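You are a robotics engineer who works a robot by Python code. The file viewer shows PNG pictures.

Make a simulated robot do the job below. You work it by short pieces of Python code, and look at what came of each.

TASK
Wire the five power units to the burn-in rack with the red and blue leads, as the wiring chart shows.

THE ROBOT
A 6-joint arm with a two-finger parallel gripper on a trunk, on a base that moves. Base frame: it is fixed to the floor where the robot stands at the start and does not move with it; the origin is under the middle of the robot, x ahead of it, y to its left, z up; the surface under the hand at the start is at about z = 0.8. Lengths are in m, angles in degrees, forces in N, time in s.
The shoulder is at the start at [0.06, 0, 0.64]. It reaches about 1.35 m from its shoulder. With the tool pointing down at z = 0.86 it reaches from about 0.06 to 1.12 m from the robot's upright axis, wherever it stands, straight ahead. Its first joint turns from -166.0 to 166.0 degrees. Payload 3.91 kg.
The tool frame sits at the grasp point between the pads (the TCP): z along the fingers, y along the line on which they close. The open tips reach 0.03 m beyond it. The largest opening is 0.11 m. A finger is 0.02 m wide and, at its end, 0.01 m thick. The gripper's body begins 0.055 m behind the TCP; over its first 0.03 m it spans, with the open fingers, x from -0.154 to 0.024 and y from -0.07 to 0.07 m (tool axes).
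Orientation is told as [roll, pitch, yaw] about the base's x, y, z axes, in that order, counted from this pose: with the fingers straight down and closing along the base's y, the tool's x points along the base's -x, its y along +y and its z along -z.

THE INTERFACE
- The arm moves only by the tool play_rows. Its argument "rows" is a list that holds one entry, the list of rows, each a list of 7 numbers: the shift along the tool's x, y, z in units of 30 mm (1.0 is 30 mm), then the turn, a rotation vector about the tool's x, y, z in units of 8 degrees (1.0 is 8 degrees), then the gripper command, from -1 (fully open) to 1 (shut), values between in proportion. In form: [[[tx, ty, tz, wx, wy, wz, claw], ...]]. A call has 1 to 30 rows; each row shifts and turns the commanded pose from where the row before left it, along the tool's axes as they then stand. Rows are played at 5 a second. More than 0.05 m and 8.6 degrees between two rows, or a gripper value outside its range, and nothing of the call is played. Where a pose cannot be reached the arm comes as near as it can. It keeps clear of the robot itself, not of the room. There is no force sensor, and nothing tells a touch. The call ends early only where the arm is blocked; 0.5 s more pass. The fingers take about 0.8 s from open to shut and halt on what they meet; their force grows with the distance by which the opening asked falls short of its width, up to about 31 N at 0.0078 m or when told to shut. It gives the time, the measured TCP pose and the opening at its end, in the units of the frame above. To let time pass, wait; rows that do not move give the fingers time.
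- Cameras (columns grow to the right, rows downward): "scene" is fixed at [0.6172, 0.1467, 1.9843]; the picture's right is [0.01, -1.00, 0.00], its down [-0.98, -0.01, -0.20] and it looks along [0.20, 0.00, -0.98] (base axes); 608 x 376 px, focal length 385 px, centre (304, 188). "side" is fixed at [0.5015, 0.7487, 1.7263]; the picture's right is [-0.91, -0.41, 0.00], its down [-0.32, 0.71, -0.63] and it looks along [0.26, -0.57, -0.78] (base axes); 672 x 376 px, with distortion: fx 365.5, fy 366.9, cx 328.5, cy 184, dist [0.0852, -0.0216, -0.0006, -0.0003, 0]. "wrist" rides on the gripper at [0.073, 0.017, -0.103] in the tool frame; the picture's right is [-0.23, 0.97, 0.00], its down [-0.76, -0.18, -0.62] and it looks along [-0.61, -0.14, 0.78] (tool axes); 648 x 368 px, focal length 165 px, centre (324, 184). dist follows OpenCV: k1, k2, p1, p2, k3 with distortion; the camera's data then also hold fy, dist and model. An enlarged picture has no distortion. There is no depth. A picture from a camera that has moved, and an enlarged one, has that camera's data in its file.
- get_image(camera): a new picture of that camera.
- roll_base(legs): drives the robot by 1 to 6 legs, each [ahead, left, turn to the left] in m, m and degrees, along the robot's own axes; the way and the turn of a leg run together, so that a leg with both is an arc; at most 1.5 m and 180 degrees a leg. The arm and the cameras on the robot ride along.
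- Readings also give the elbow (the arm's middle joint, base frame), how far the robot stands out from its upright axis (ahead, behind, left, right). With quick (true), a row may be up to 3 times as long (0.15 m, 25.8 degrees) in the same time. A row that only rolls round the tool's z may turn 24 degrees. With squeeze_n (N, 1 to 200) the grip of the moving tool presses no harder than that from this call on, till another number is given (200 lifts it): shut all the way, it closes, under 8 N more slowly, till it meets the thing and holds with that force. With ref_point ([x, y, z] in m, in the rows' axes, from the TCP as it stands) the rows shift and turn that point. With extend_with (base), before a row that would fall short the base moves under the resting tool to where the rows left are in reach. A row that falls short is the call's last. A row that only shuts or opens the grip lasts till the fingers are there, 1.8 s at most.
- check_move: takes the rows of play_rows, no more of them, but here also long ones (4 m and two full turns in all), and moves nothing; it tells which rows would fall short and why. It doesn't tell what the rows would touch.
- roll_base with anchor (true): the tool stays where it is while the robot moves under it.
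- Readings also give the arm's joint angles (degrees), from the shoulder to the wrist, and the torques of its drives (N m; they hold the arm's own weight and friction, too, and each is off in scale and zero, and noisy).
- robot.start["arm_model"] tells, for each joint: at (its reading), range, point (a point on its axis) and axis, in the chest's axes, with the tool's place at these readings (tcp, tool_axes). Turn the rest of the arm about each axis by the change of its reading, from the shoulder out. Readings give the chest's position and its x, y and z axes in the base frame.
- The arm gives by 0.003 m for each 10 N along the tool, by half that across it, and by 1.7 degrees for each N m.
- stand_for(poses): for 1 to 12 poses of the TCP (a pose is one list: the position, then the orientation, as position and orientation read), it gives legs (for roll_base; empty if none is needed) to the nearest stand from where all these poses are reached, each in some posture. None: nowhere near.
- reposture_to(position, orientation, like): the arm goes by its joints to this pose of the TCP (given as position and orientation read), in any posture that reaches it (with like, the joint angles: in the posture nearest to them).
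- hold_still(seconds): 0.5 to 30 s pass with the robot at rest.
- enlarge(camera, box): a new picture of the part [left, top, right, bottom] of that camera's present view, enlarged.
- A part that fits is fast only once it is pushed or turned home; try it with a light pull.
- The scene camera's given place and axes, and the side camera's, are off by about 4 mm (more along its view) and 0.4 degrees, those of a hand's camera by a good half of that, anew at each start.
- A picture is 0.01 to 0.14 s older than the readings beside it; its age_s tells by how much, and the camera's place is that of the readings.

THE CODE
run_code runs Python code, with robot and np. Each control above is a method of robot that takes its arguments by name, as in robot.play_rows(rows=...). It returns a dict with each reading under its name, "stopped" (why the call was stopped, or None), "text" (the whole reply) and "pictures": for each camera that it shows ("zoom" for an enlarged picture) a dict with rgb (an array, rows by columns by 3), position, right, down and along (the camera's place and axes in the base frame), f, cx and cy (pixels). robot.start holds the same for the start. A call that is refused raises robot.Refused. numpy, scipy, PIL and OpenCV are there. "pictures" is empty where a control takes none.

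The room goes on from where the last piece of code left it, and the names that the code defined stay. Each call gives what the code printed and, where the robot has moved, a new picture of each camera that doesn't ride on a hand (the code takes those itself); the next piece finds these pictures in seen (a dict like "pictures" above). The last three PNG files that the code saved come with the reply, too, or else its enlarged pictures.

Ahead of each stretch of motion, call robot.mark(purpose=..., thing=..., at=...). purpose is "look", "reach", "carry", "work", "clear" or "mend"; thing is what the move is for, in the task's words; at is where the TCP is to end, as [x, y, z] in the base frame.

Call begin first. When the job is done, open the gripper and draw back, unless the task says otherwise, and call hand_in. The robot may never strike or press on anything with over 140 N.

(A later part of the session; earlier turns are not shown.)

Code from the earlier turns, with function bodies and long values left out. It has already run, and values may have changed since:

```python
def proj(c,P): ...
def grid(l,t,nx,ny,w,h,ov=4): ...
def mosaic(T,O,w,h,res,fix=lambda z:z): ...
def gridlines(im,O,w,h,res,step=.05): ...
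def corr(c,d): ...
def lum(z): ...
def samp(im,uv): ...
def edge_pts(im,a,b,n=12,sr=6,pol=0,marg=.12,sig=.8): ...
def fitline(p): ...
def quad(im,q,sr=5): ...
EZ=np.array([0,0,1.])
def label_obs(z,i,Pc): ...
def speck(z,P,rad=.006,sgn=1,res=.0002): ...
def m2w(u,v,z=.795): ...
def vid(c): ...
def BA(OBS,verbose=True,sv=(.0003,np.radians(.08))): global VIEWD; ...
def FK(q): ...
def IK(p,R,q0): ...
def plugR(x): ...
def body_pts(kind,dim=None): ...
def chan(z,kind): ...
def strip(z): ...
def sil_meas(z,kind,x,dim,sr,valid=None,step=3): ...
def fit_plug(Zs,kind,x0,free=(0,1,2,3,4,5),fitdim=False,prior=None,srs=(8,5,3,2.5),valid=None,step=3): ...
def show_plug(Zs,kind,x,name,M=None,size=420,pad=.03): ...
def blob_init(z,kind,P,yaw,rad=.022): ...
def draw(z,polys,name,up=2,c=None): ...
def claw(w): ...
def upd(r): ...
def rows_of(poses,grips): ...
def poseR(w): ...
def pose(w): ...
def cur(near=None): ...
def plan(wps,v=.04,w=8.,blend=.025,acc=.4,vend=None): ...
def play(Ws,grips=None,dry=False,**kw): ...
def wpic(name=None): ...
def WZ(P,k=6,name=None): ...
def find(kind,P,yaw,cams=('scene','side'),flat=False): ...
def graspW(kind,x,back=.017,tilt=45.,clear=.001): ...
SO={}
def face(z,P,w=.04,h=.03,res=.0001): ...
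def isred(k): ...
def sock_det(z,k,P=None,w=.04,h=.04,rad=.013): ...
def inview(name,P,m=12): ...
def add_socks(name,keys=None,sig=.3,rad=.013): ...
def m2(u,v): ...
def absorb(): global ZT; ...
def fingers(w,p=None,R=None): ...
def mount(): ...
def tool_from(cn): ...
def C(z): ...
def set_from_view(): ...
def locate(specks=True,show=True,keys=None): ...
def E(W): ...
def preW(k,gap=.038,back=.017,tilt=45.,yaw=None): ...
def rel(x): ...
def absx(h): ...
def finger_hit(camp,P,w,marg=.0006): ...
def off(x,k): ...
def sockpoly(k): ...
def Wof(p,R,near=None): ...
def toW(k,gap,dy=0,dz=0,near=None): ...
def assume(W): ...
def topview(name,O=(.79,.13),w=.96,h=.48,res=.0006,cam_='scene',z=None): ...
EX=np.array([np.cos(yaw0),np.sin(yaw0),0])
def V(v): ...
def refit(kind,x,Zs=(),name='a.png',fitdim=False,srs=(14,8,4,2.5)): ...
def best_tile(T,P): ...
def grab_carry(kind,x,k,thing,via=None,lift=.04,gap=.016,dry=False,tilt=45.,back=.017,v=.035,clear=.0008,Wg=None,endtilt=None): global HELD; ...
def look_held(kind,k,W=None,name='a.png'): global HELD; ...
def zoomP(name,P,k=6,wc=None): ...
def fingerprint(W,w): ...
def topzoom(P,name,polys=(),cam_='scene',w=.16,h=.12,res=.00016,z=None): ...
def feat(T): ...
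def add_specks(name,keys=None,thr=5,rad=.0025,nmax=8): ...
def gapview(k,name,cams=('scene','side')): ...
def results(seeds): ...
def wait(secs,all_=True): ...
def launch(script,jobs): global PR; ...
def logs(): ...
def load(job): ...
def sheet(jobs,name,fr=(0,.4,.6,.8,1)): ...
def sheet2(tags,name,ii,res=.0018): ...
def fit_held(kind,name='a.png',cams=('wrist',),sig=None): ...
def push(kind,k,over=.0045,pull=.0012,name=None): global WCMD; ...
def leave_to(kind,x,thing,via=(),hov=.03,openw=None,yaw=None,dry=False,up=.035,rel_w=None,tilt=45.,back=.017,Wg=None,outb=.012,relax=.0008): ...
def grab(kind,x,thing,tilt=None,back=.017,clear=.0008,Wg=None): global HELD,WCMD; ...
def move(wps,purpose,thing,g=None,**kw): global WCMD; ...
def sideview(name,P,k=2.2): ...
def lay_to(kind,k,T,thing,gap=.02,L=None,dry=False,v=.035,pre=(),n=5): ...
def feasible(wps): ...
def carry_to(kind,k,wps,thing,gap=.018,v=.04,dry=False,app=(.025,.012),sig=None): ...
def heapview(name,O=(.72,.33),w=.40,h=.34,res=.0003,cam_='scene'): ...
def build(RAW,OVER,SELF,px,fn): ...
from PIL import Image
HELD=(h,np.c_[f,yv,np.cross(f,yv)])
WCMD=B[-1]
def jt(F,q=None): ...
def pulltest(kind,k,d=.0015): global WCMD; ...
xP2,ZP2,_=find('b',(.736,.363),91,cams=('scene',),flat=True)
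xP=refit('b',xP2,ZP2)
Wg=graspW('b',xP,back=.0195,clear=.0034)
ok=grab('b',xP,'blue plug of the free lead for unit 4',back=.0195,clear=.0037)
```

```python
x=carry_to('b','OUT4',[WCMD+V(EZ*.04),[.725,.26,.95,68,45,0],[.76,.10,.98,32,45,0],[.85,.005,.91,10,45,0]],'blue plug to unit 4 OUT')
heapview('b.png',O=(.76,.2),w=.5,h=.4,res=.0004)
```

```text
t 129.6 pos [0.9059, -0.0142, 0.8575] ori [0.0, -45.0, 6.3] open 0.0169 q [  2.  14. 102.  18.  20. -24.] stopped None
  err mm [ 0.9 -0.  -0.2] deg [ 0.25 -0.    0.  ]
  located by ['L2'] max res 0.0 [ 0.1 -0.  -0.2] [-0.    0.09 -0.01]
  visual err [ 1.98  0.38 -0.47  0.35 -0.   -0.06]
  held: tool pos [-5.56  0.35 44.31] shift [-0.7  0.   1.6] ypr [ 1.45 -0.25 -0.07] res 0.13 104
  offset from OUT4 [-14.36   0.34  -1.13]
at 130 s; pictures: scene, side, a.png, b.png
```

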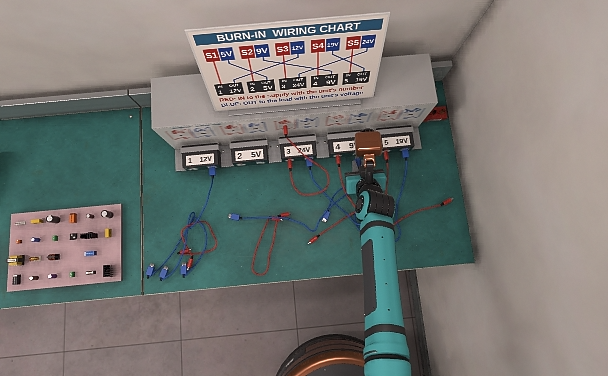

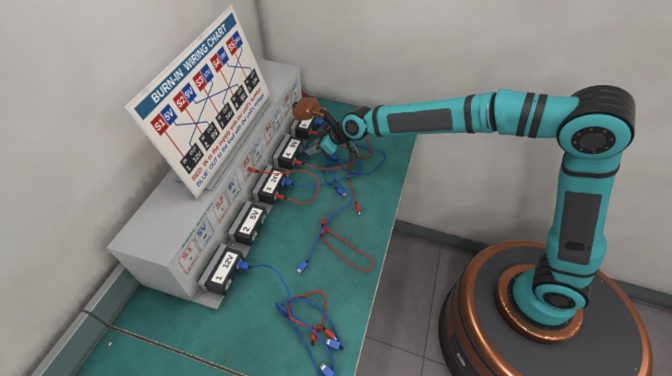

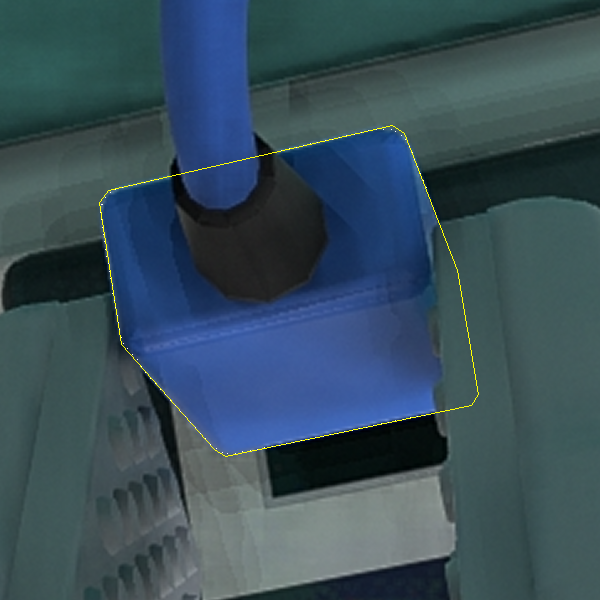

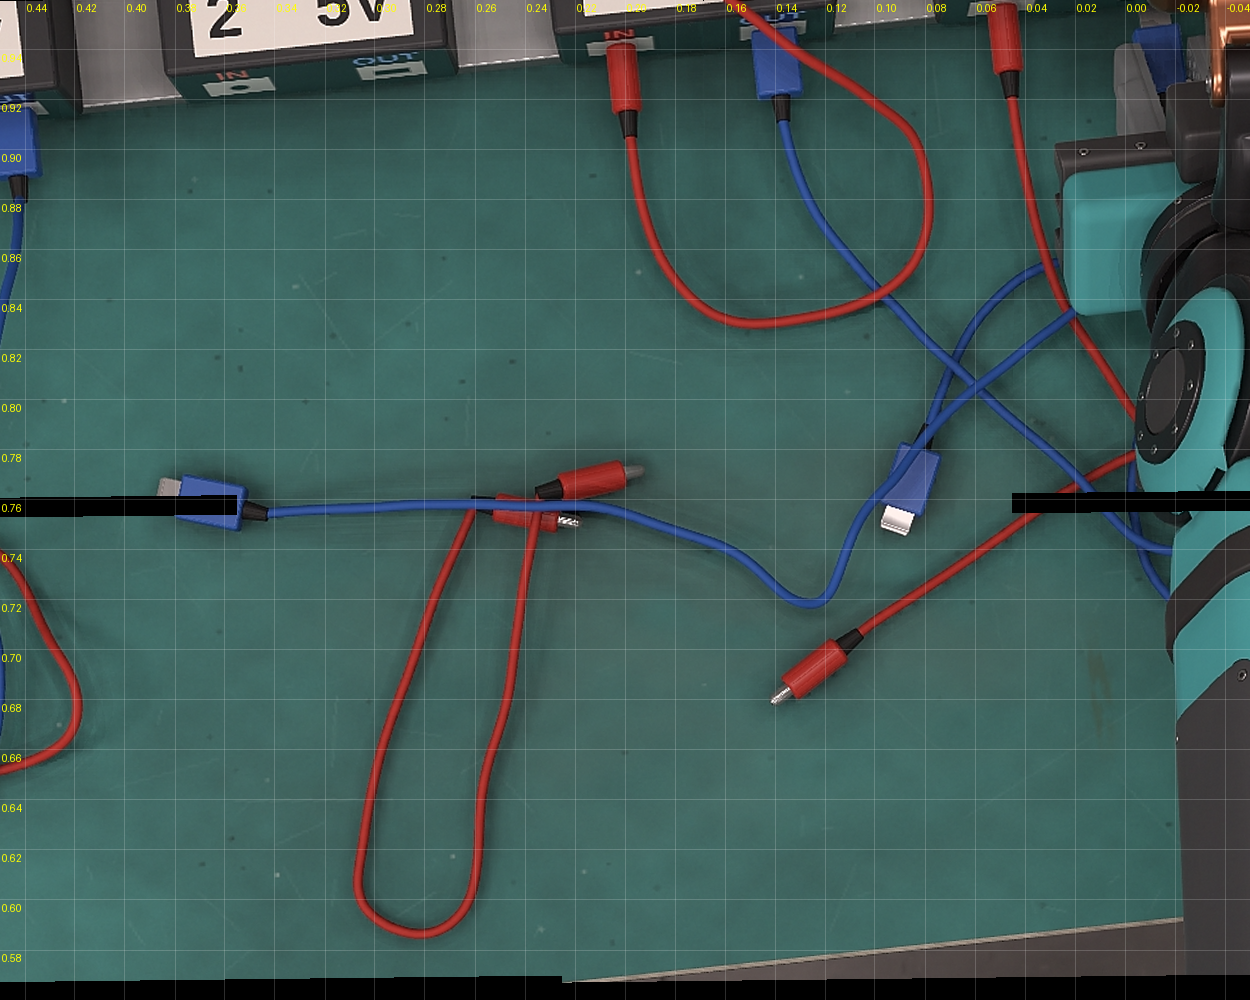

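```python
z=WZ(SO['OUT4'],6)
draw(z,[sockpoly('OUT4')],'a.png')
wpic('b.png')
```

```text
at 130 s; pictures: a.png, b.png
```

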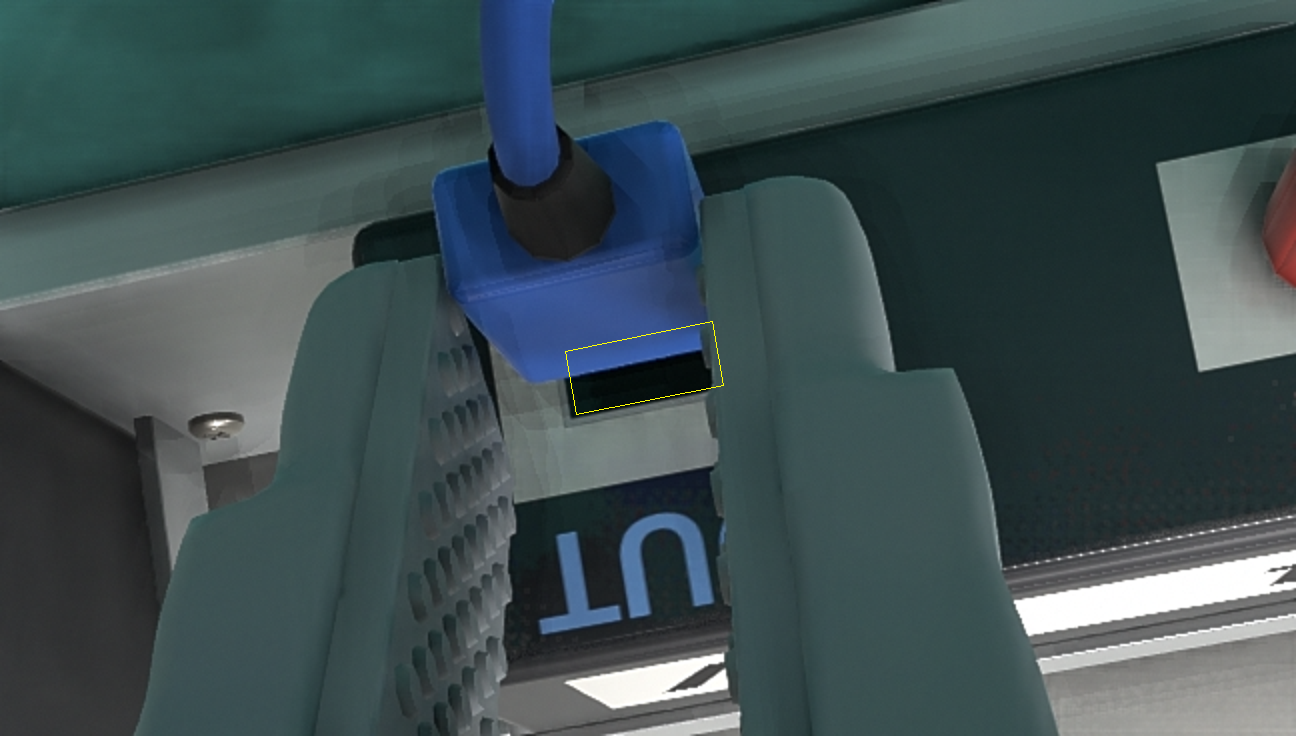

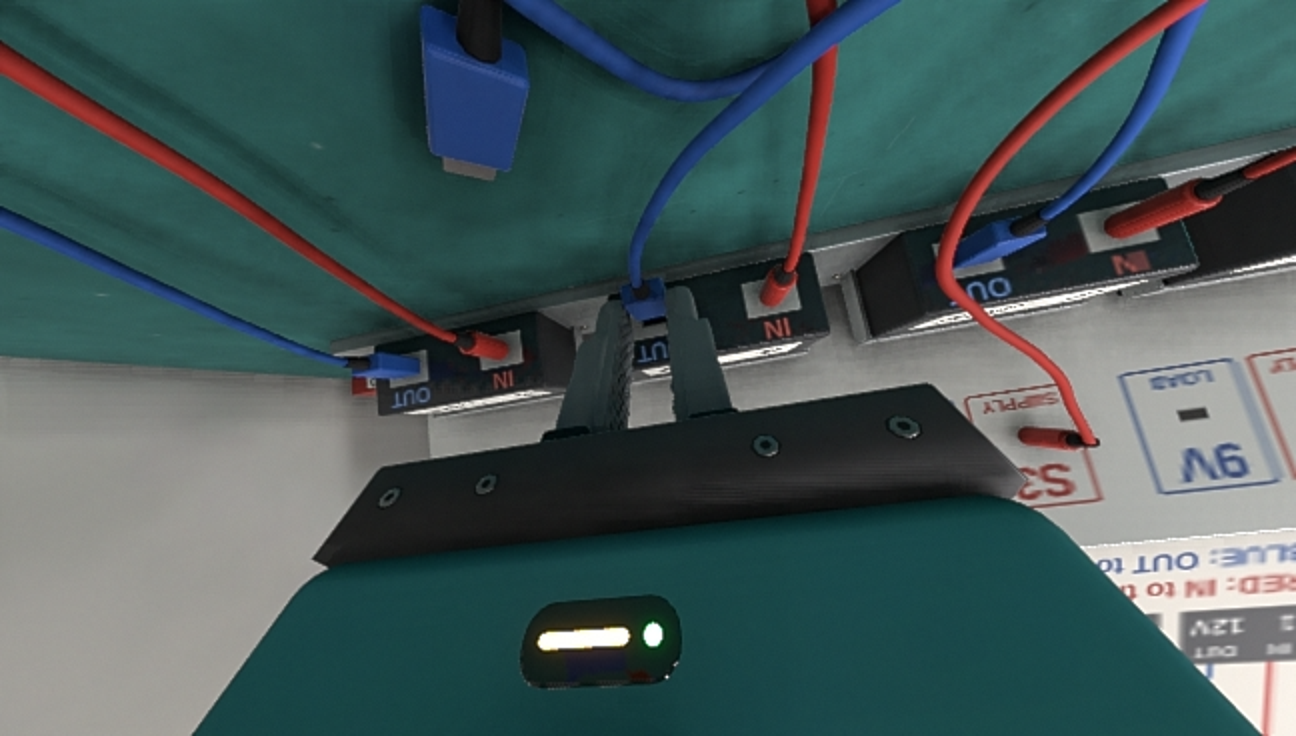

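```python
x=push('b','OUT4',pull=.002)
print(jt(-EX*4).round(2))
gapview('OUT4','a.png')
xP,ZP,_=find('b',(.758,.37),80,flat=True)
```

```text
t 132.0 pos [0.921, -0.0121, 0.8585] ori [0.1, -44.6, 4.6] open 0.0169 q [  2.  15. 100.  14.  20. -18.] stopped None
  err mm [ 1.6 -0.2 -0. ] deg [-0.28 -0.14  0.07]
  torque change [ 0.73 -1.   -0.15  1.98  0.05  0.51 -0.04]
  located by ['L2'] max res 0.0 [ 0.1 -0.2 -0.2] [ 0.02  0.11 -0.06]
  visual err [ 2.55  0.7   0.83 -0.2   0.    0.02]
  held: tool pos [-5.09  0.3  44.55] shift [ 0.5 -0.   0.2] ypr [-0.34  1.22  0.03] res 0.1 104
  offset from OUT4 [0.45 0.31 0.32]
[ 0.41 -0.78  1.44 -0.08  0.64  0.  ]
b [0.7614 0.3777 0.8057] [78.5  0.  -0. ] res 0.16 103
at 132 s; pictures: scene, side, a.png
```

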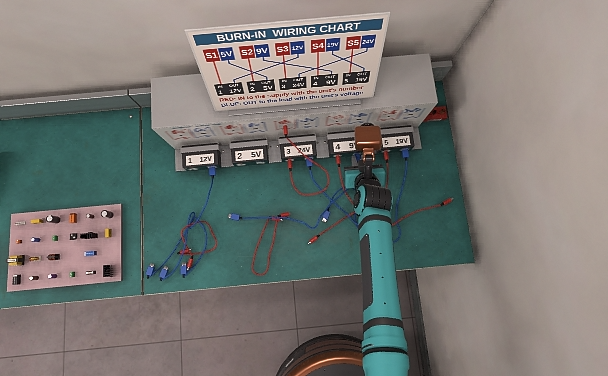

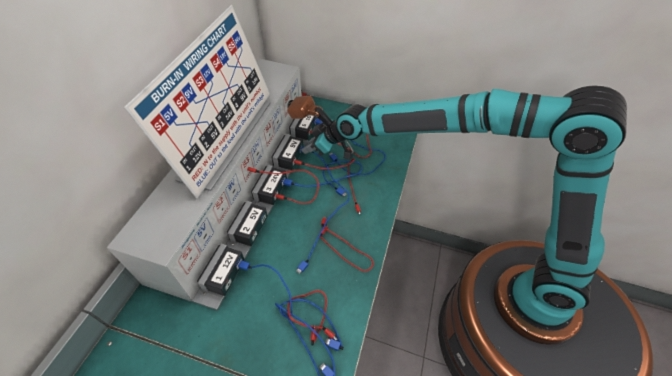

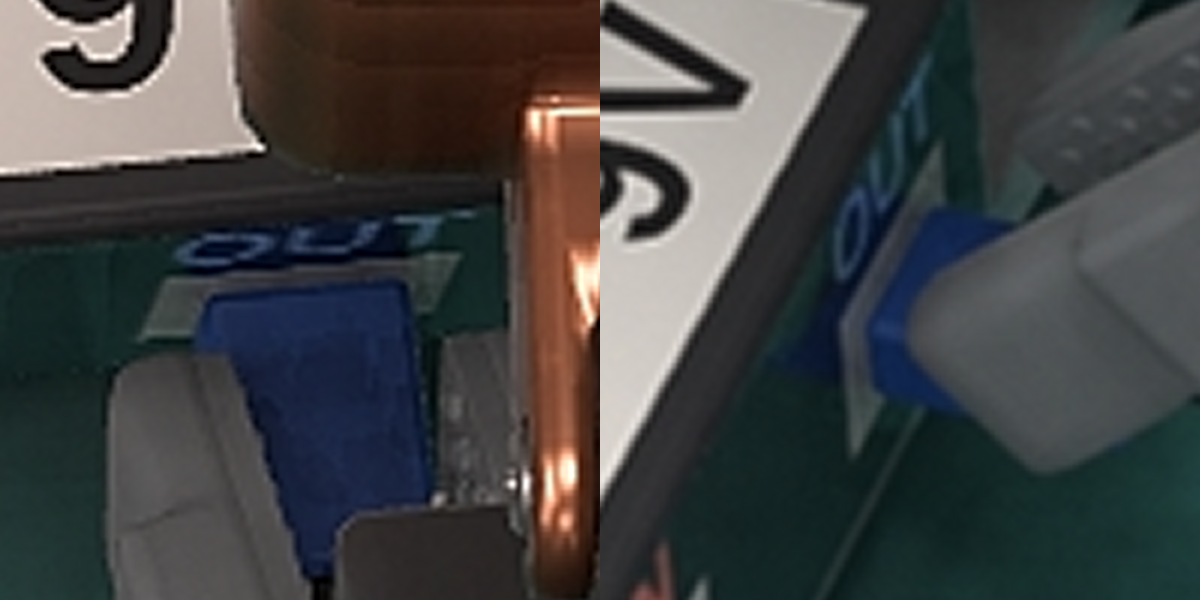

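```python
leave_to('b',xP,"free end of unit 4's blue lead",relax=.0018,via=[[.82,.09,.915,25,45,0],[.765,.29,.885,66,45,0]])
xP=refit('b',xP,ZP)
gapview('OUT4','b.png')
```

```text
t 132.7 pos [0.9215, -0.0123, 0.858] ori [0.0, -44.6, 4.5] open 0.0299 q [  2.  15. 100.  14.  20. -18.] stopped None
  err mm [ 0.3 -0.6 -0.5] deg [-0.45 -0.15 -0.  ]
t 136.6 pos [0.7556, 0.3471, 0.8604] ori [0.5, -44.9, 78.0] open 0.0299 q [-17.  13. 103.  52.  52. -90.] stopped None
  err mm [ 0.3 -0.1  0.2] deg [-0.1  -0.1   0.35]
  located by ['IN2', 'OUT2', 'L2', 't_z25', 't_z28', 't_z2', 't_z18', 't_z0', 't_z1'] max res 9.4 [ 2.2 -0.3  0. ] [-0.08  0.03 -0.11]
  visual err [ 0.09  0.5   0.25 -0.19 -0.13  0.27]
  plug [0.7612 0.3777 0.8059] [78.8 -0.6  0.4] moved [-0.2 -0.   0.2] res 0.16 251
at 137 s; pictures: scene, side, a.png, b.png
```

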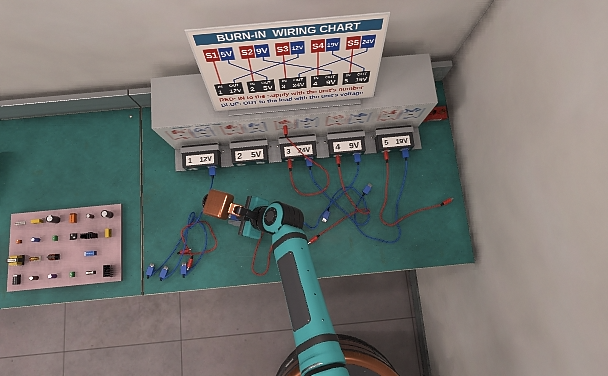

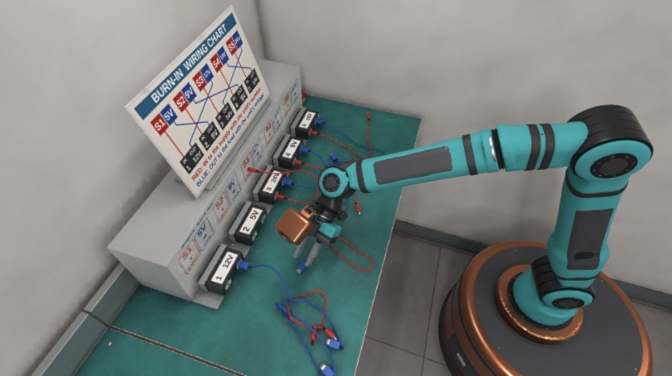

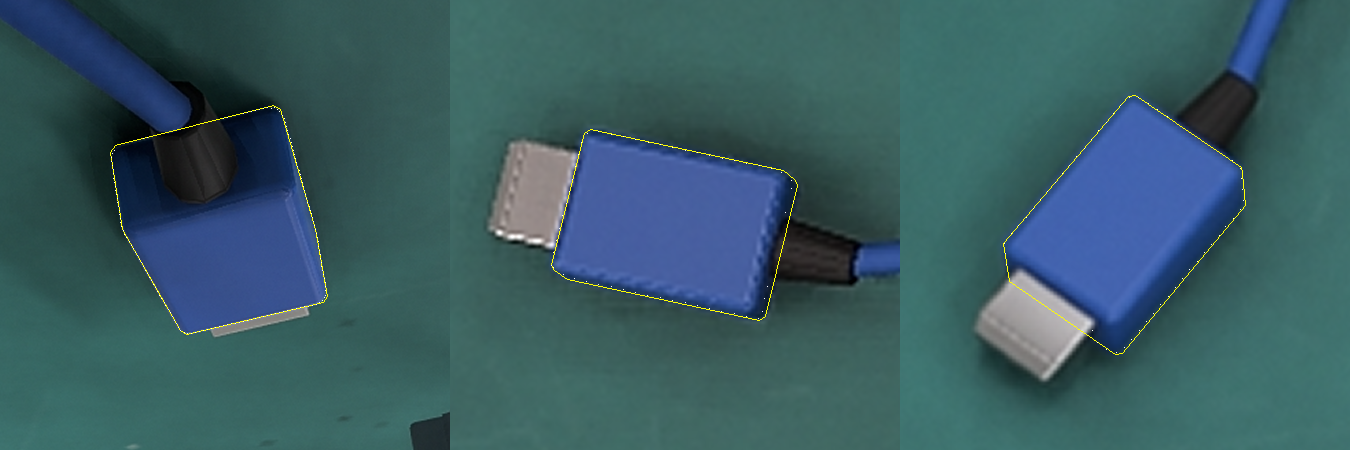

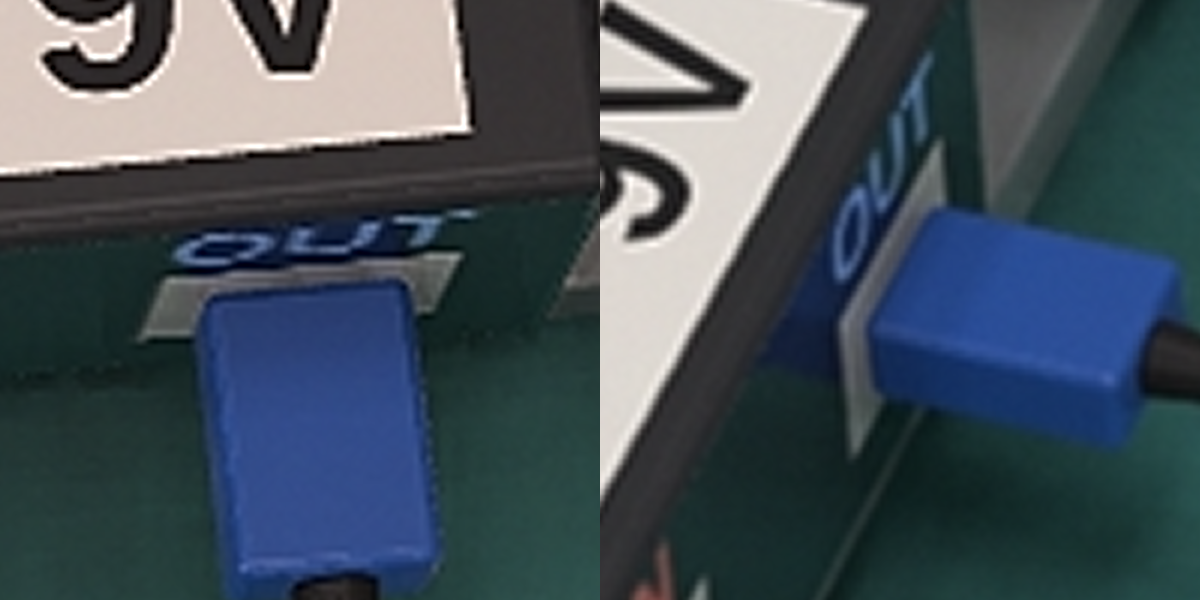

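```python
ok=grab('b',xP,"free end of unit 4's blue lead",tilt=45.5,back=.018)
if ok:
    x=carry_to('b','L2',[WCMD+V(EZ*.04),[.80,.365,.985,45,46,0],[.875,.315,.98,12,46,0]],"unit 4's blue lead to the 9 V load")
    heapview('b.png',O=(.8,.15),w=.5,h=.4,res=.0004)
    sideview('c.png',[.93,.28,.95],k=2.5)
```

```text
t 138.0 pos [0.7558, 0.3441, 0.83] ori [0.1, -45.3, 78.7] open 0.017 q [-17.  14. 105.  54.  51. -94.] stopped None
  err mm [ 0.8 -1.9  0.1] deg [-0.   -0.2   0.07]
t 141.4 pos [0.9505, 0.289, 0.957] ori [0.3, -45.1, 5.8] open 0.017 q [-20.  20.  83. -18.  34.  25.] stopped None
  err mm [ 0.9 -1.2  1.8] deg [-0.04  0.23  0.21]
  located by ['S1', 'L1', 'S2', 'L3', 'S4', 'L4', 'S5', 'L5'] max res 2.5 [ 1.1 -1.1 -0.2] [ 0.17 -0.04  0.02]
  visual err [ 1.14 -0.98  1.41 -0.04 -0.06  0.18]
  held: tool pos [-5.9  -0.16 41.12] shift [-0.3 -0.5  1.3] ypr [0.15 0.23 0.17] res 0.18 86
  offset from L2 [-15.87  -1.56   0.69]
at 141 s; pictures: scene, side, a.png, b.png, c.png
```

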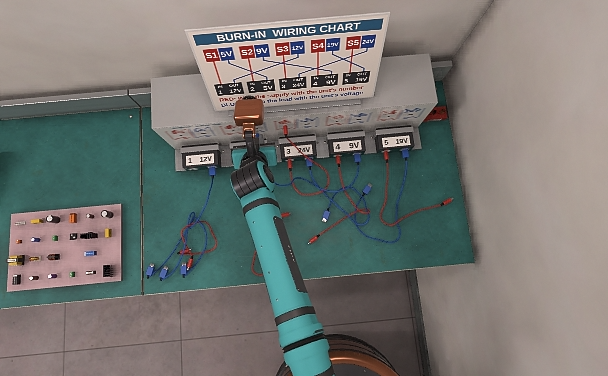

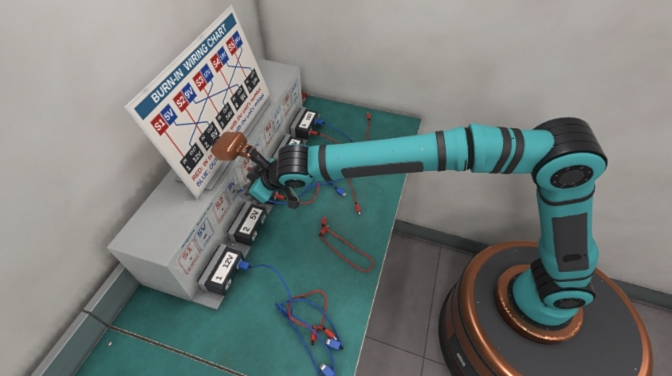

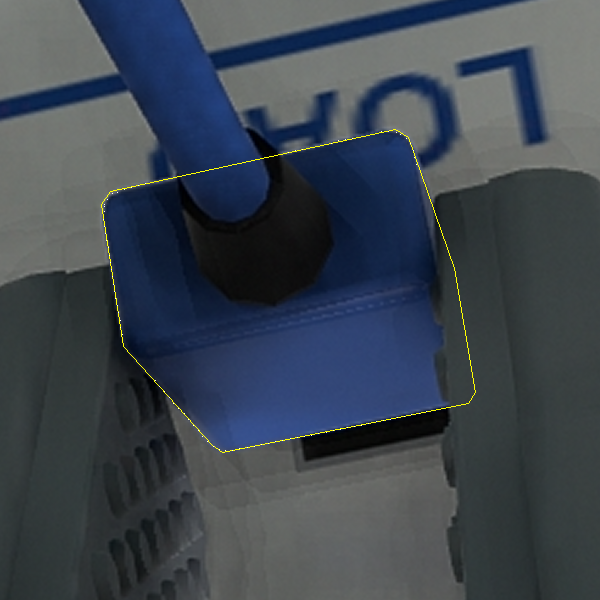

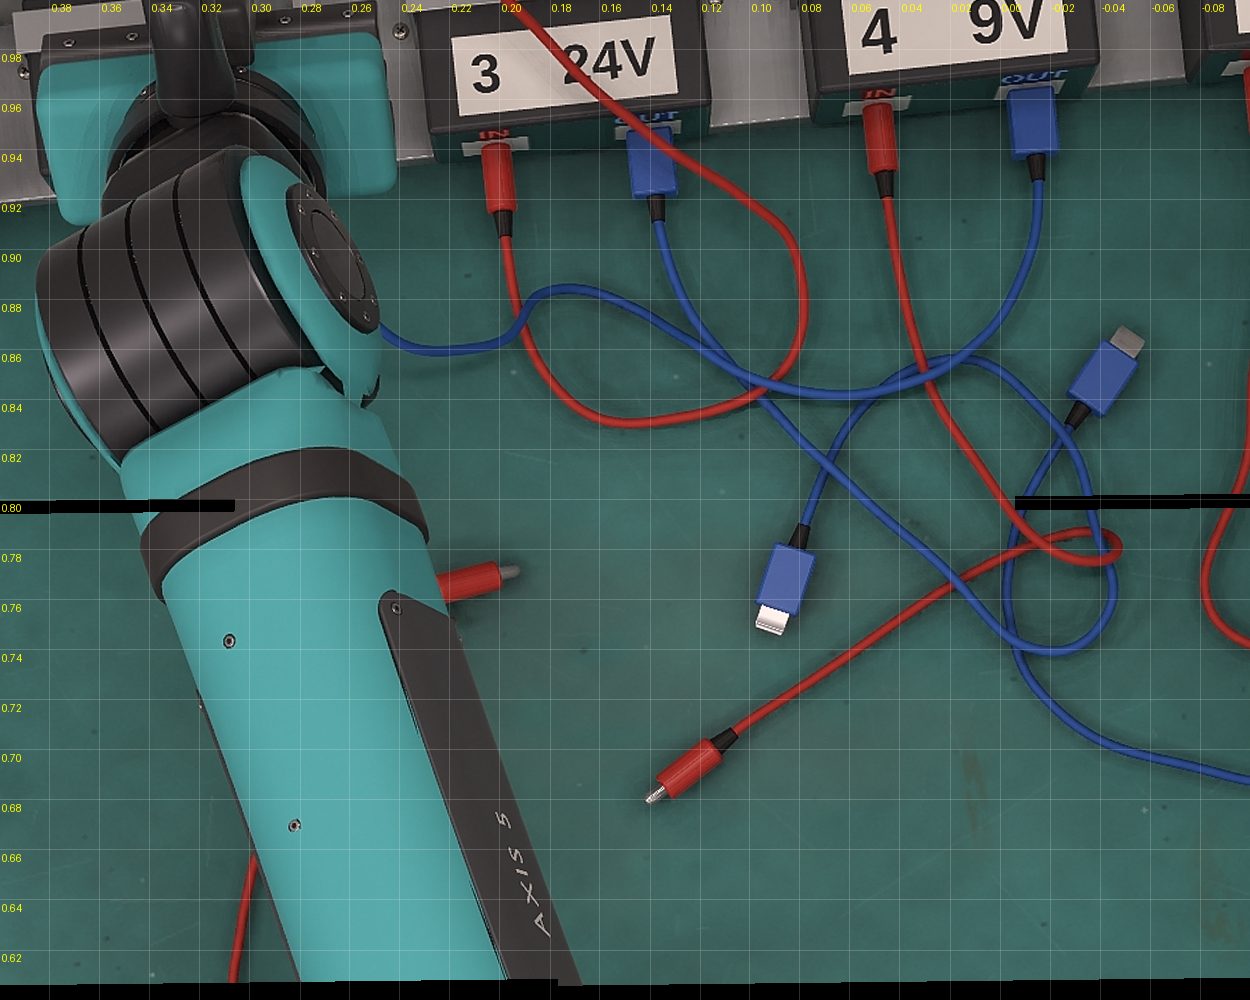

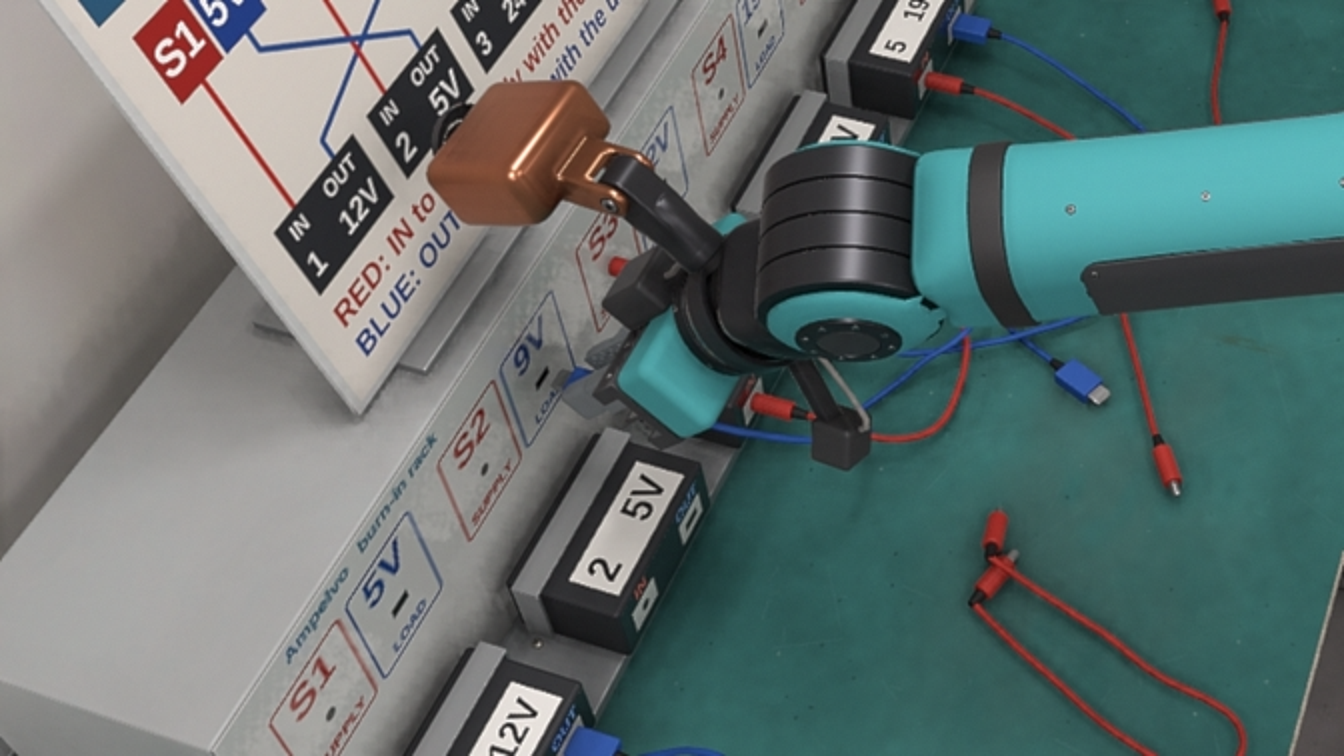

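```python
x=push('b','L2',pull=.002)
print(jt(-EX*4).round(2))
gapview('L2','a.png',cams=('side',))
topzoom((.75,.23),'b.png',cam_='side',w=.12,h=.1,res=.00012)
```

```text
t 143.6 pos [0.9652, 0.2918, 0.9546] ori [-0.5, -45.3, 6.3] open 0.017 q [-20.  22.  81. -18.  35.  25.] stopped None
  err mm [ 1.  -0.8 -1.2] deg [ 0.09  0.27 -0.36]
  torque change [-2.55 -0.18  0.29  2.63  0.61  1.06 -0.09]
  located by ['S1', 'L1', 'S2', 'L3', 'S4', 'L4', 'S5'] max res 2.7 [ 1.  -0.9 -0.6] [ 0.11 -0.07 -0.08]
  visual err [ 2.57  0.66 -0.12  0.    0.14 -0.44]
  held: tool pos [-5.79 -0.19 41.03] shift [ 0.1 -0.  -0.1] ypr [-0.12 -0.09 -0.55] res 0.14 97
  offset from L2 [ 0.49  0.35 -0.08]
[-0.78 -1.14  0.93  0.16  0.61  0.  ]
at 144 s; pictures: scene, side, a.png, b.png
```

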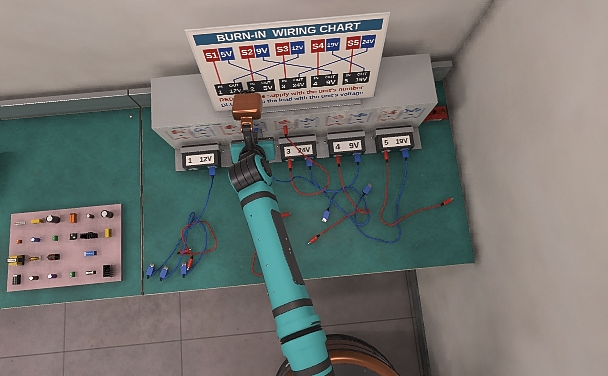

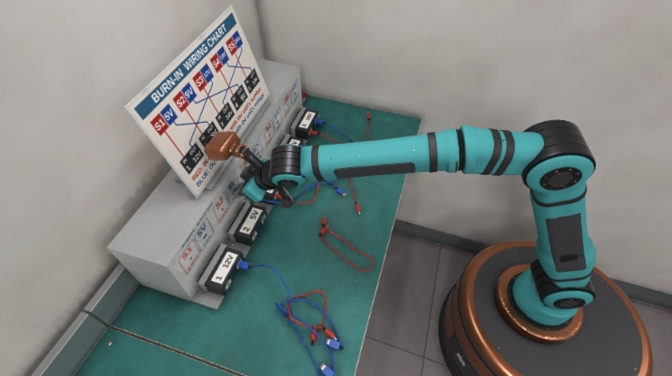

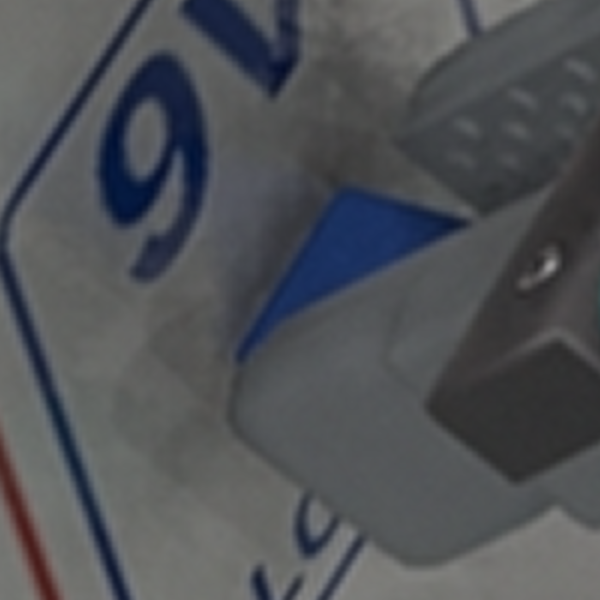

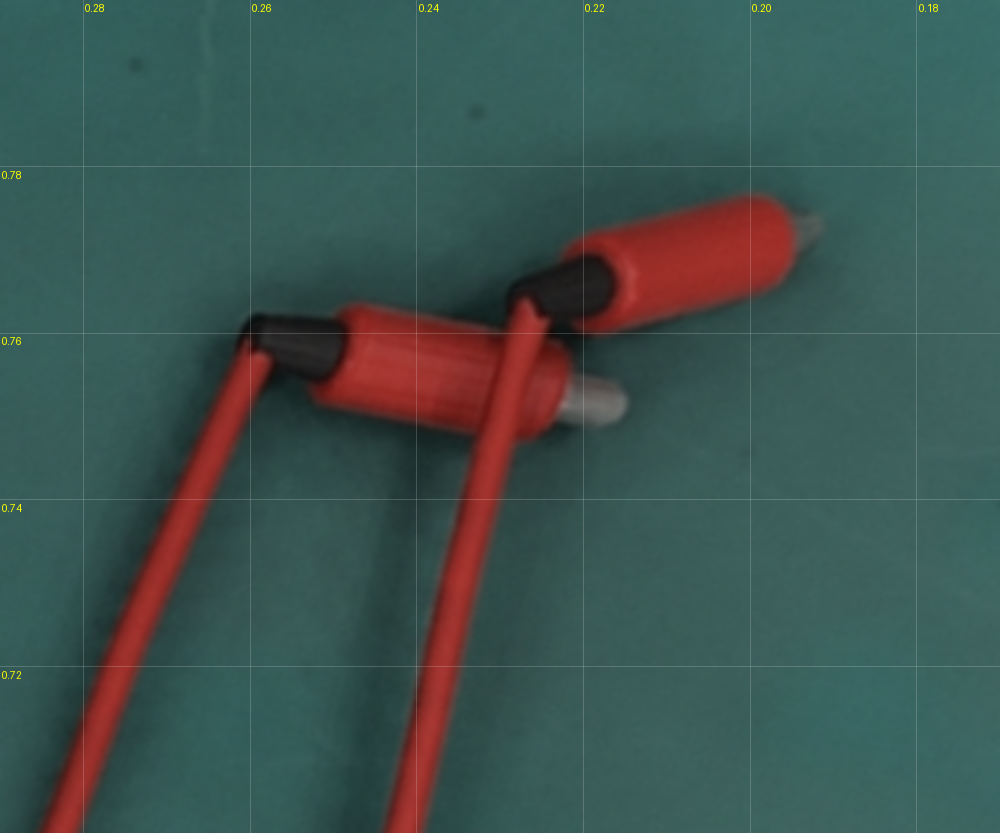

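```python
heapview('a.png',O=(.70,.51),w=.3,h=.3,res=.00025,cam_='scene')
z=zoomP('scene',[.74,.48,.81],6); u,v=proj(C(z),[.742,.48,.81]); Image.fromarray(z['rgb']).transform((1000,1000),Image.EXTENT,(u-90,v-90,u+90,v+90),Image.BICUBIC).save('b.png')
z=zoomP('side',[.74,.48,.81],6); u,v=proj(C(z),[.742,.48,.81]); Image.fromarray(z['rgb']).transform((1000,1000),Image.EXTENT,(u-100,v-100,u+100,v+100),Image.BICUBIC).save('c.png')
import os; print(os.listdir('.')[:60] if len(os.listdir('.'))<60 else [f for f in os.listdir('.') if not f.endswith('.png')])
```

```text
['sim_R_0.8.pkl', 'rod4.py', 'sim_R1,0,0.7,0.15,0.72,0.29.pkl', 'sim_B2,0,1.0,0.3,0.72,0.34.pkl', 'sim_B3,1,0.7,0.15,0.72,0.34.pkl', 'weave3.py', 'state.pkl', 'now.json', 'sim_B2,1,0.7,0.15,0.74,0.32.pkl', 'sim_R2,1,0.7,0.15,0.72,0.27.pkl', 'sim_B1,0,0.7,0.15,0.72,0.33.pkl', '.link', 'sim_B1,1,0.7,0.15,0.72,0.34.pkl', 'sim_E_0.8.pkl', 'sim_B2,0,0.9,0.3,0.74,0.32.pkl', 'sim_B2,0,0.7,0.15,0.72,0.34.pkl', 'sim_P_0.4.pkl', 'sim_C_0.8.pkl', 'rod.py', 'sim_A_0.8.pkl', 'sim_R1,0,0.7,0.15,0.72,0.34.pkl', 'sim_B2,0,0.7,0.15,0.74,0.32.pkl', 'beam80.pkl', 'sim_R_0.4.pkl', 'sim_R1,1,0.4,0.3,0.72,0.29.pkl', 'sim_B3,0,0.9,0.3,0.75,0.28.pkl', 'sim_R2,0,0.7,0.15,0.72,0.34.pkl', 'sub0.pkl', 'state3.pkl', 'sim_R1,1,0.7,0.15,0.72,0.34.pkl', 'sim_A_0.4.pkl', 'sim_E_0.4.pkl', 'sim_R1,1,0.4,0.3,0.72,0.34.pkl', '.new', 'sim_B1,1,1.0,0.3,0.72,0.34.pkl', 'sim_R1,0,0.9,0.3,0.72,0.29.pkl', 'sub0.txt', 'sim_B1,1,0.9,0.3,0.72,0.33.pkl', 'sim_B1,0,1.0,0.3,0.72,0.34.pkl', 'sim_B1,0,0.4,0.3,0.72,0.34.pkl', 'rod3.py', 'sub1.txt', 'sim_B3,0,0.4,0.3,0.72,0.34.pkl', 'sim_R1,0,0.5,0.76,0.35,0.52.pkl', 'sim_B2,1,0.4,0.3,0.72,0.34.pkl', 'log1.txt', '.mark', 'sim_S_0.4.pkl', 'sim_B2,0,0.4,0.3,0.72,0.34.pkl', 'sim_R1,1,0.5,0.76,0.33,0.52.pkl', 'beam80.txt',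 'sa2.pkl', 'sim_R1,1,1.0,0.3,0.72,0.34.pkl', 'sim_Q_0.4.pkl', 'log0.txt', 'sub1.pkl', 'rod2.py', 'sim_C_0.4.pkl', 'sim_D_0.8.pkl', 'sim_R3,0,0.7,0.15,0.72,0.34.pkl', 'beam20.txt', 'sim_R3,1,1.0,0.3,0.72,0.34.pkl', 'sim_B1,0,0.4,0.3,0.72,0.33.pkl', '.shown', 'sim_B1,1,0.7,0.15,0.72,0.33.pkl', 'sim_R1,1,0.7,0.15,0.72,0.29.pkl', 'sim_B1,1,0.4,0.3,0.72,0.34.pkl', 'sim_R1,0,1.0,0.3,0.72,0.34.pkl', 'sim_P_0.8.pkl', 'weave.py', 'sa1.pkl', 'sim_R2,1,0.9,0.3,0.72,0.27.pkl', 'sim_R2,1,0.4,0.3,0.72,0.27.pkl', 'sim_R1,1,0.9,0.3,0.72,0.29.pkl', 'sim_B_0.8.pkl', 'sim_B2,1,0.9,0.3,0.74,0.32.pkl', 'sim_R1,0,0.4,0.3,0.72,0.29.pkl', 'sim_B1,1,0.4,0.3,0.72,0.33.pkl', 'sim_B3,0,1.0,0.3,0.72,0.34.pkl', 'sim_B2,1,1.0,0.3,0.72,0.34.pkl', 'sim_S_0.8.pkl', 'sim_F_0.8.pkl', 'sim_R2,0,0.4,0.3,0.72,0.34.pkl', 'sim_R1,0,0.4,0.3,0.72,0.34.pkl', 'weave2.py', 'sim_B3,0,0.7,0.15,0.75,0.28.pkl', 'printed.txt', 'sim_R2,1,0.4,0.3,0.72,0.34.pkl', 'sim_B1,0,0.7,0.15,0.72,0.34.pkl', 'sim_F_0.4.pkl', '__pycache__', 'sim_B3,0,0.7,0.15,0.72,0.34.pkl', 'sim_D_0.4.pkl', 'sim_R3,0,1.0,0.3,0.72,0.34.pkl', 'sim_B2,1,0.7,0.15,0.72,0.34.pkl', 'pics', 'sim_Q_0.8.pkl', 'sim_B2,1,0.4,0.3,0.74,0.32.pkl', 'sim_R2,1,1.0,0.3,0.72,0.34.pkl', 'sim_B3,0,0.4,0.3,0.75,0.28.pkl', 'sim_R2,1,0.7,0.15,0.72,0.34.pkl', 'sim_B1,0,0.9,0.3,0.72,0.33.pkl', 'sim_B_0.4.pkl', 'sim_B3,1,1.0,0.3,0.72,0.34.pkl', 'sim_R3,1,0.4,0.3,0.72,0.34.pkl', 'sim_R2,0,1.0,0.3,0.72,0.34.pkl', 'beam20.pkl', 'sim_R3,1,0.7,0.15,0.72,0.34.pkl', 'sim_B3,1,0.4,0.3,0.72,0.34.pkl', 'sim_R3,0,0.4,0.3,0.72,0.34.pkl', 'sim_B2,0,0.4,0.3,0.74,0.32.pkl']
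at 144 s; pictures: a.png, b.png, c.png
```

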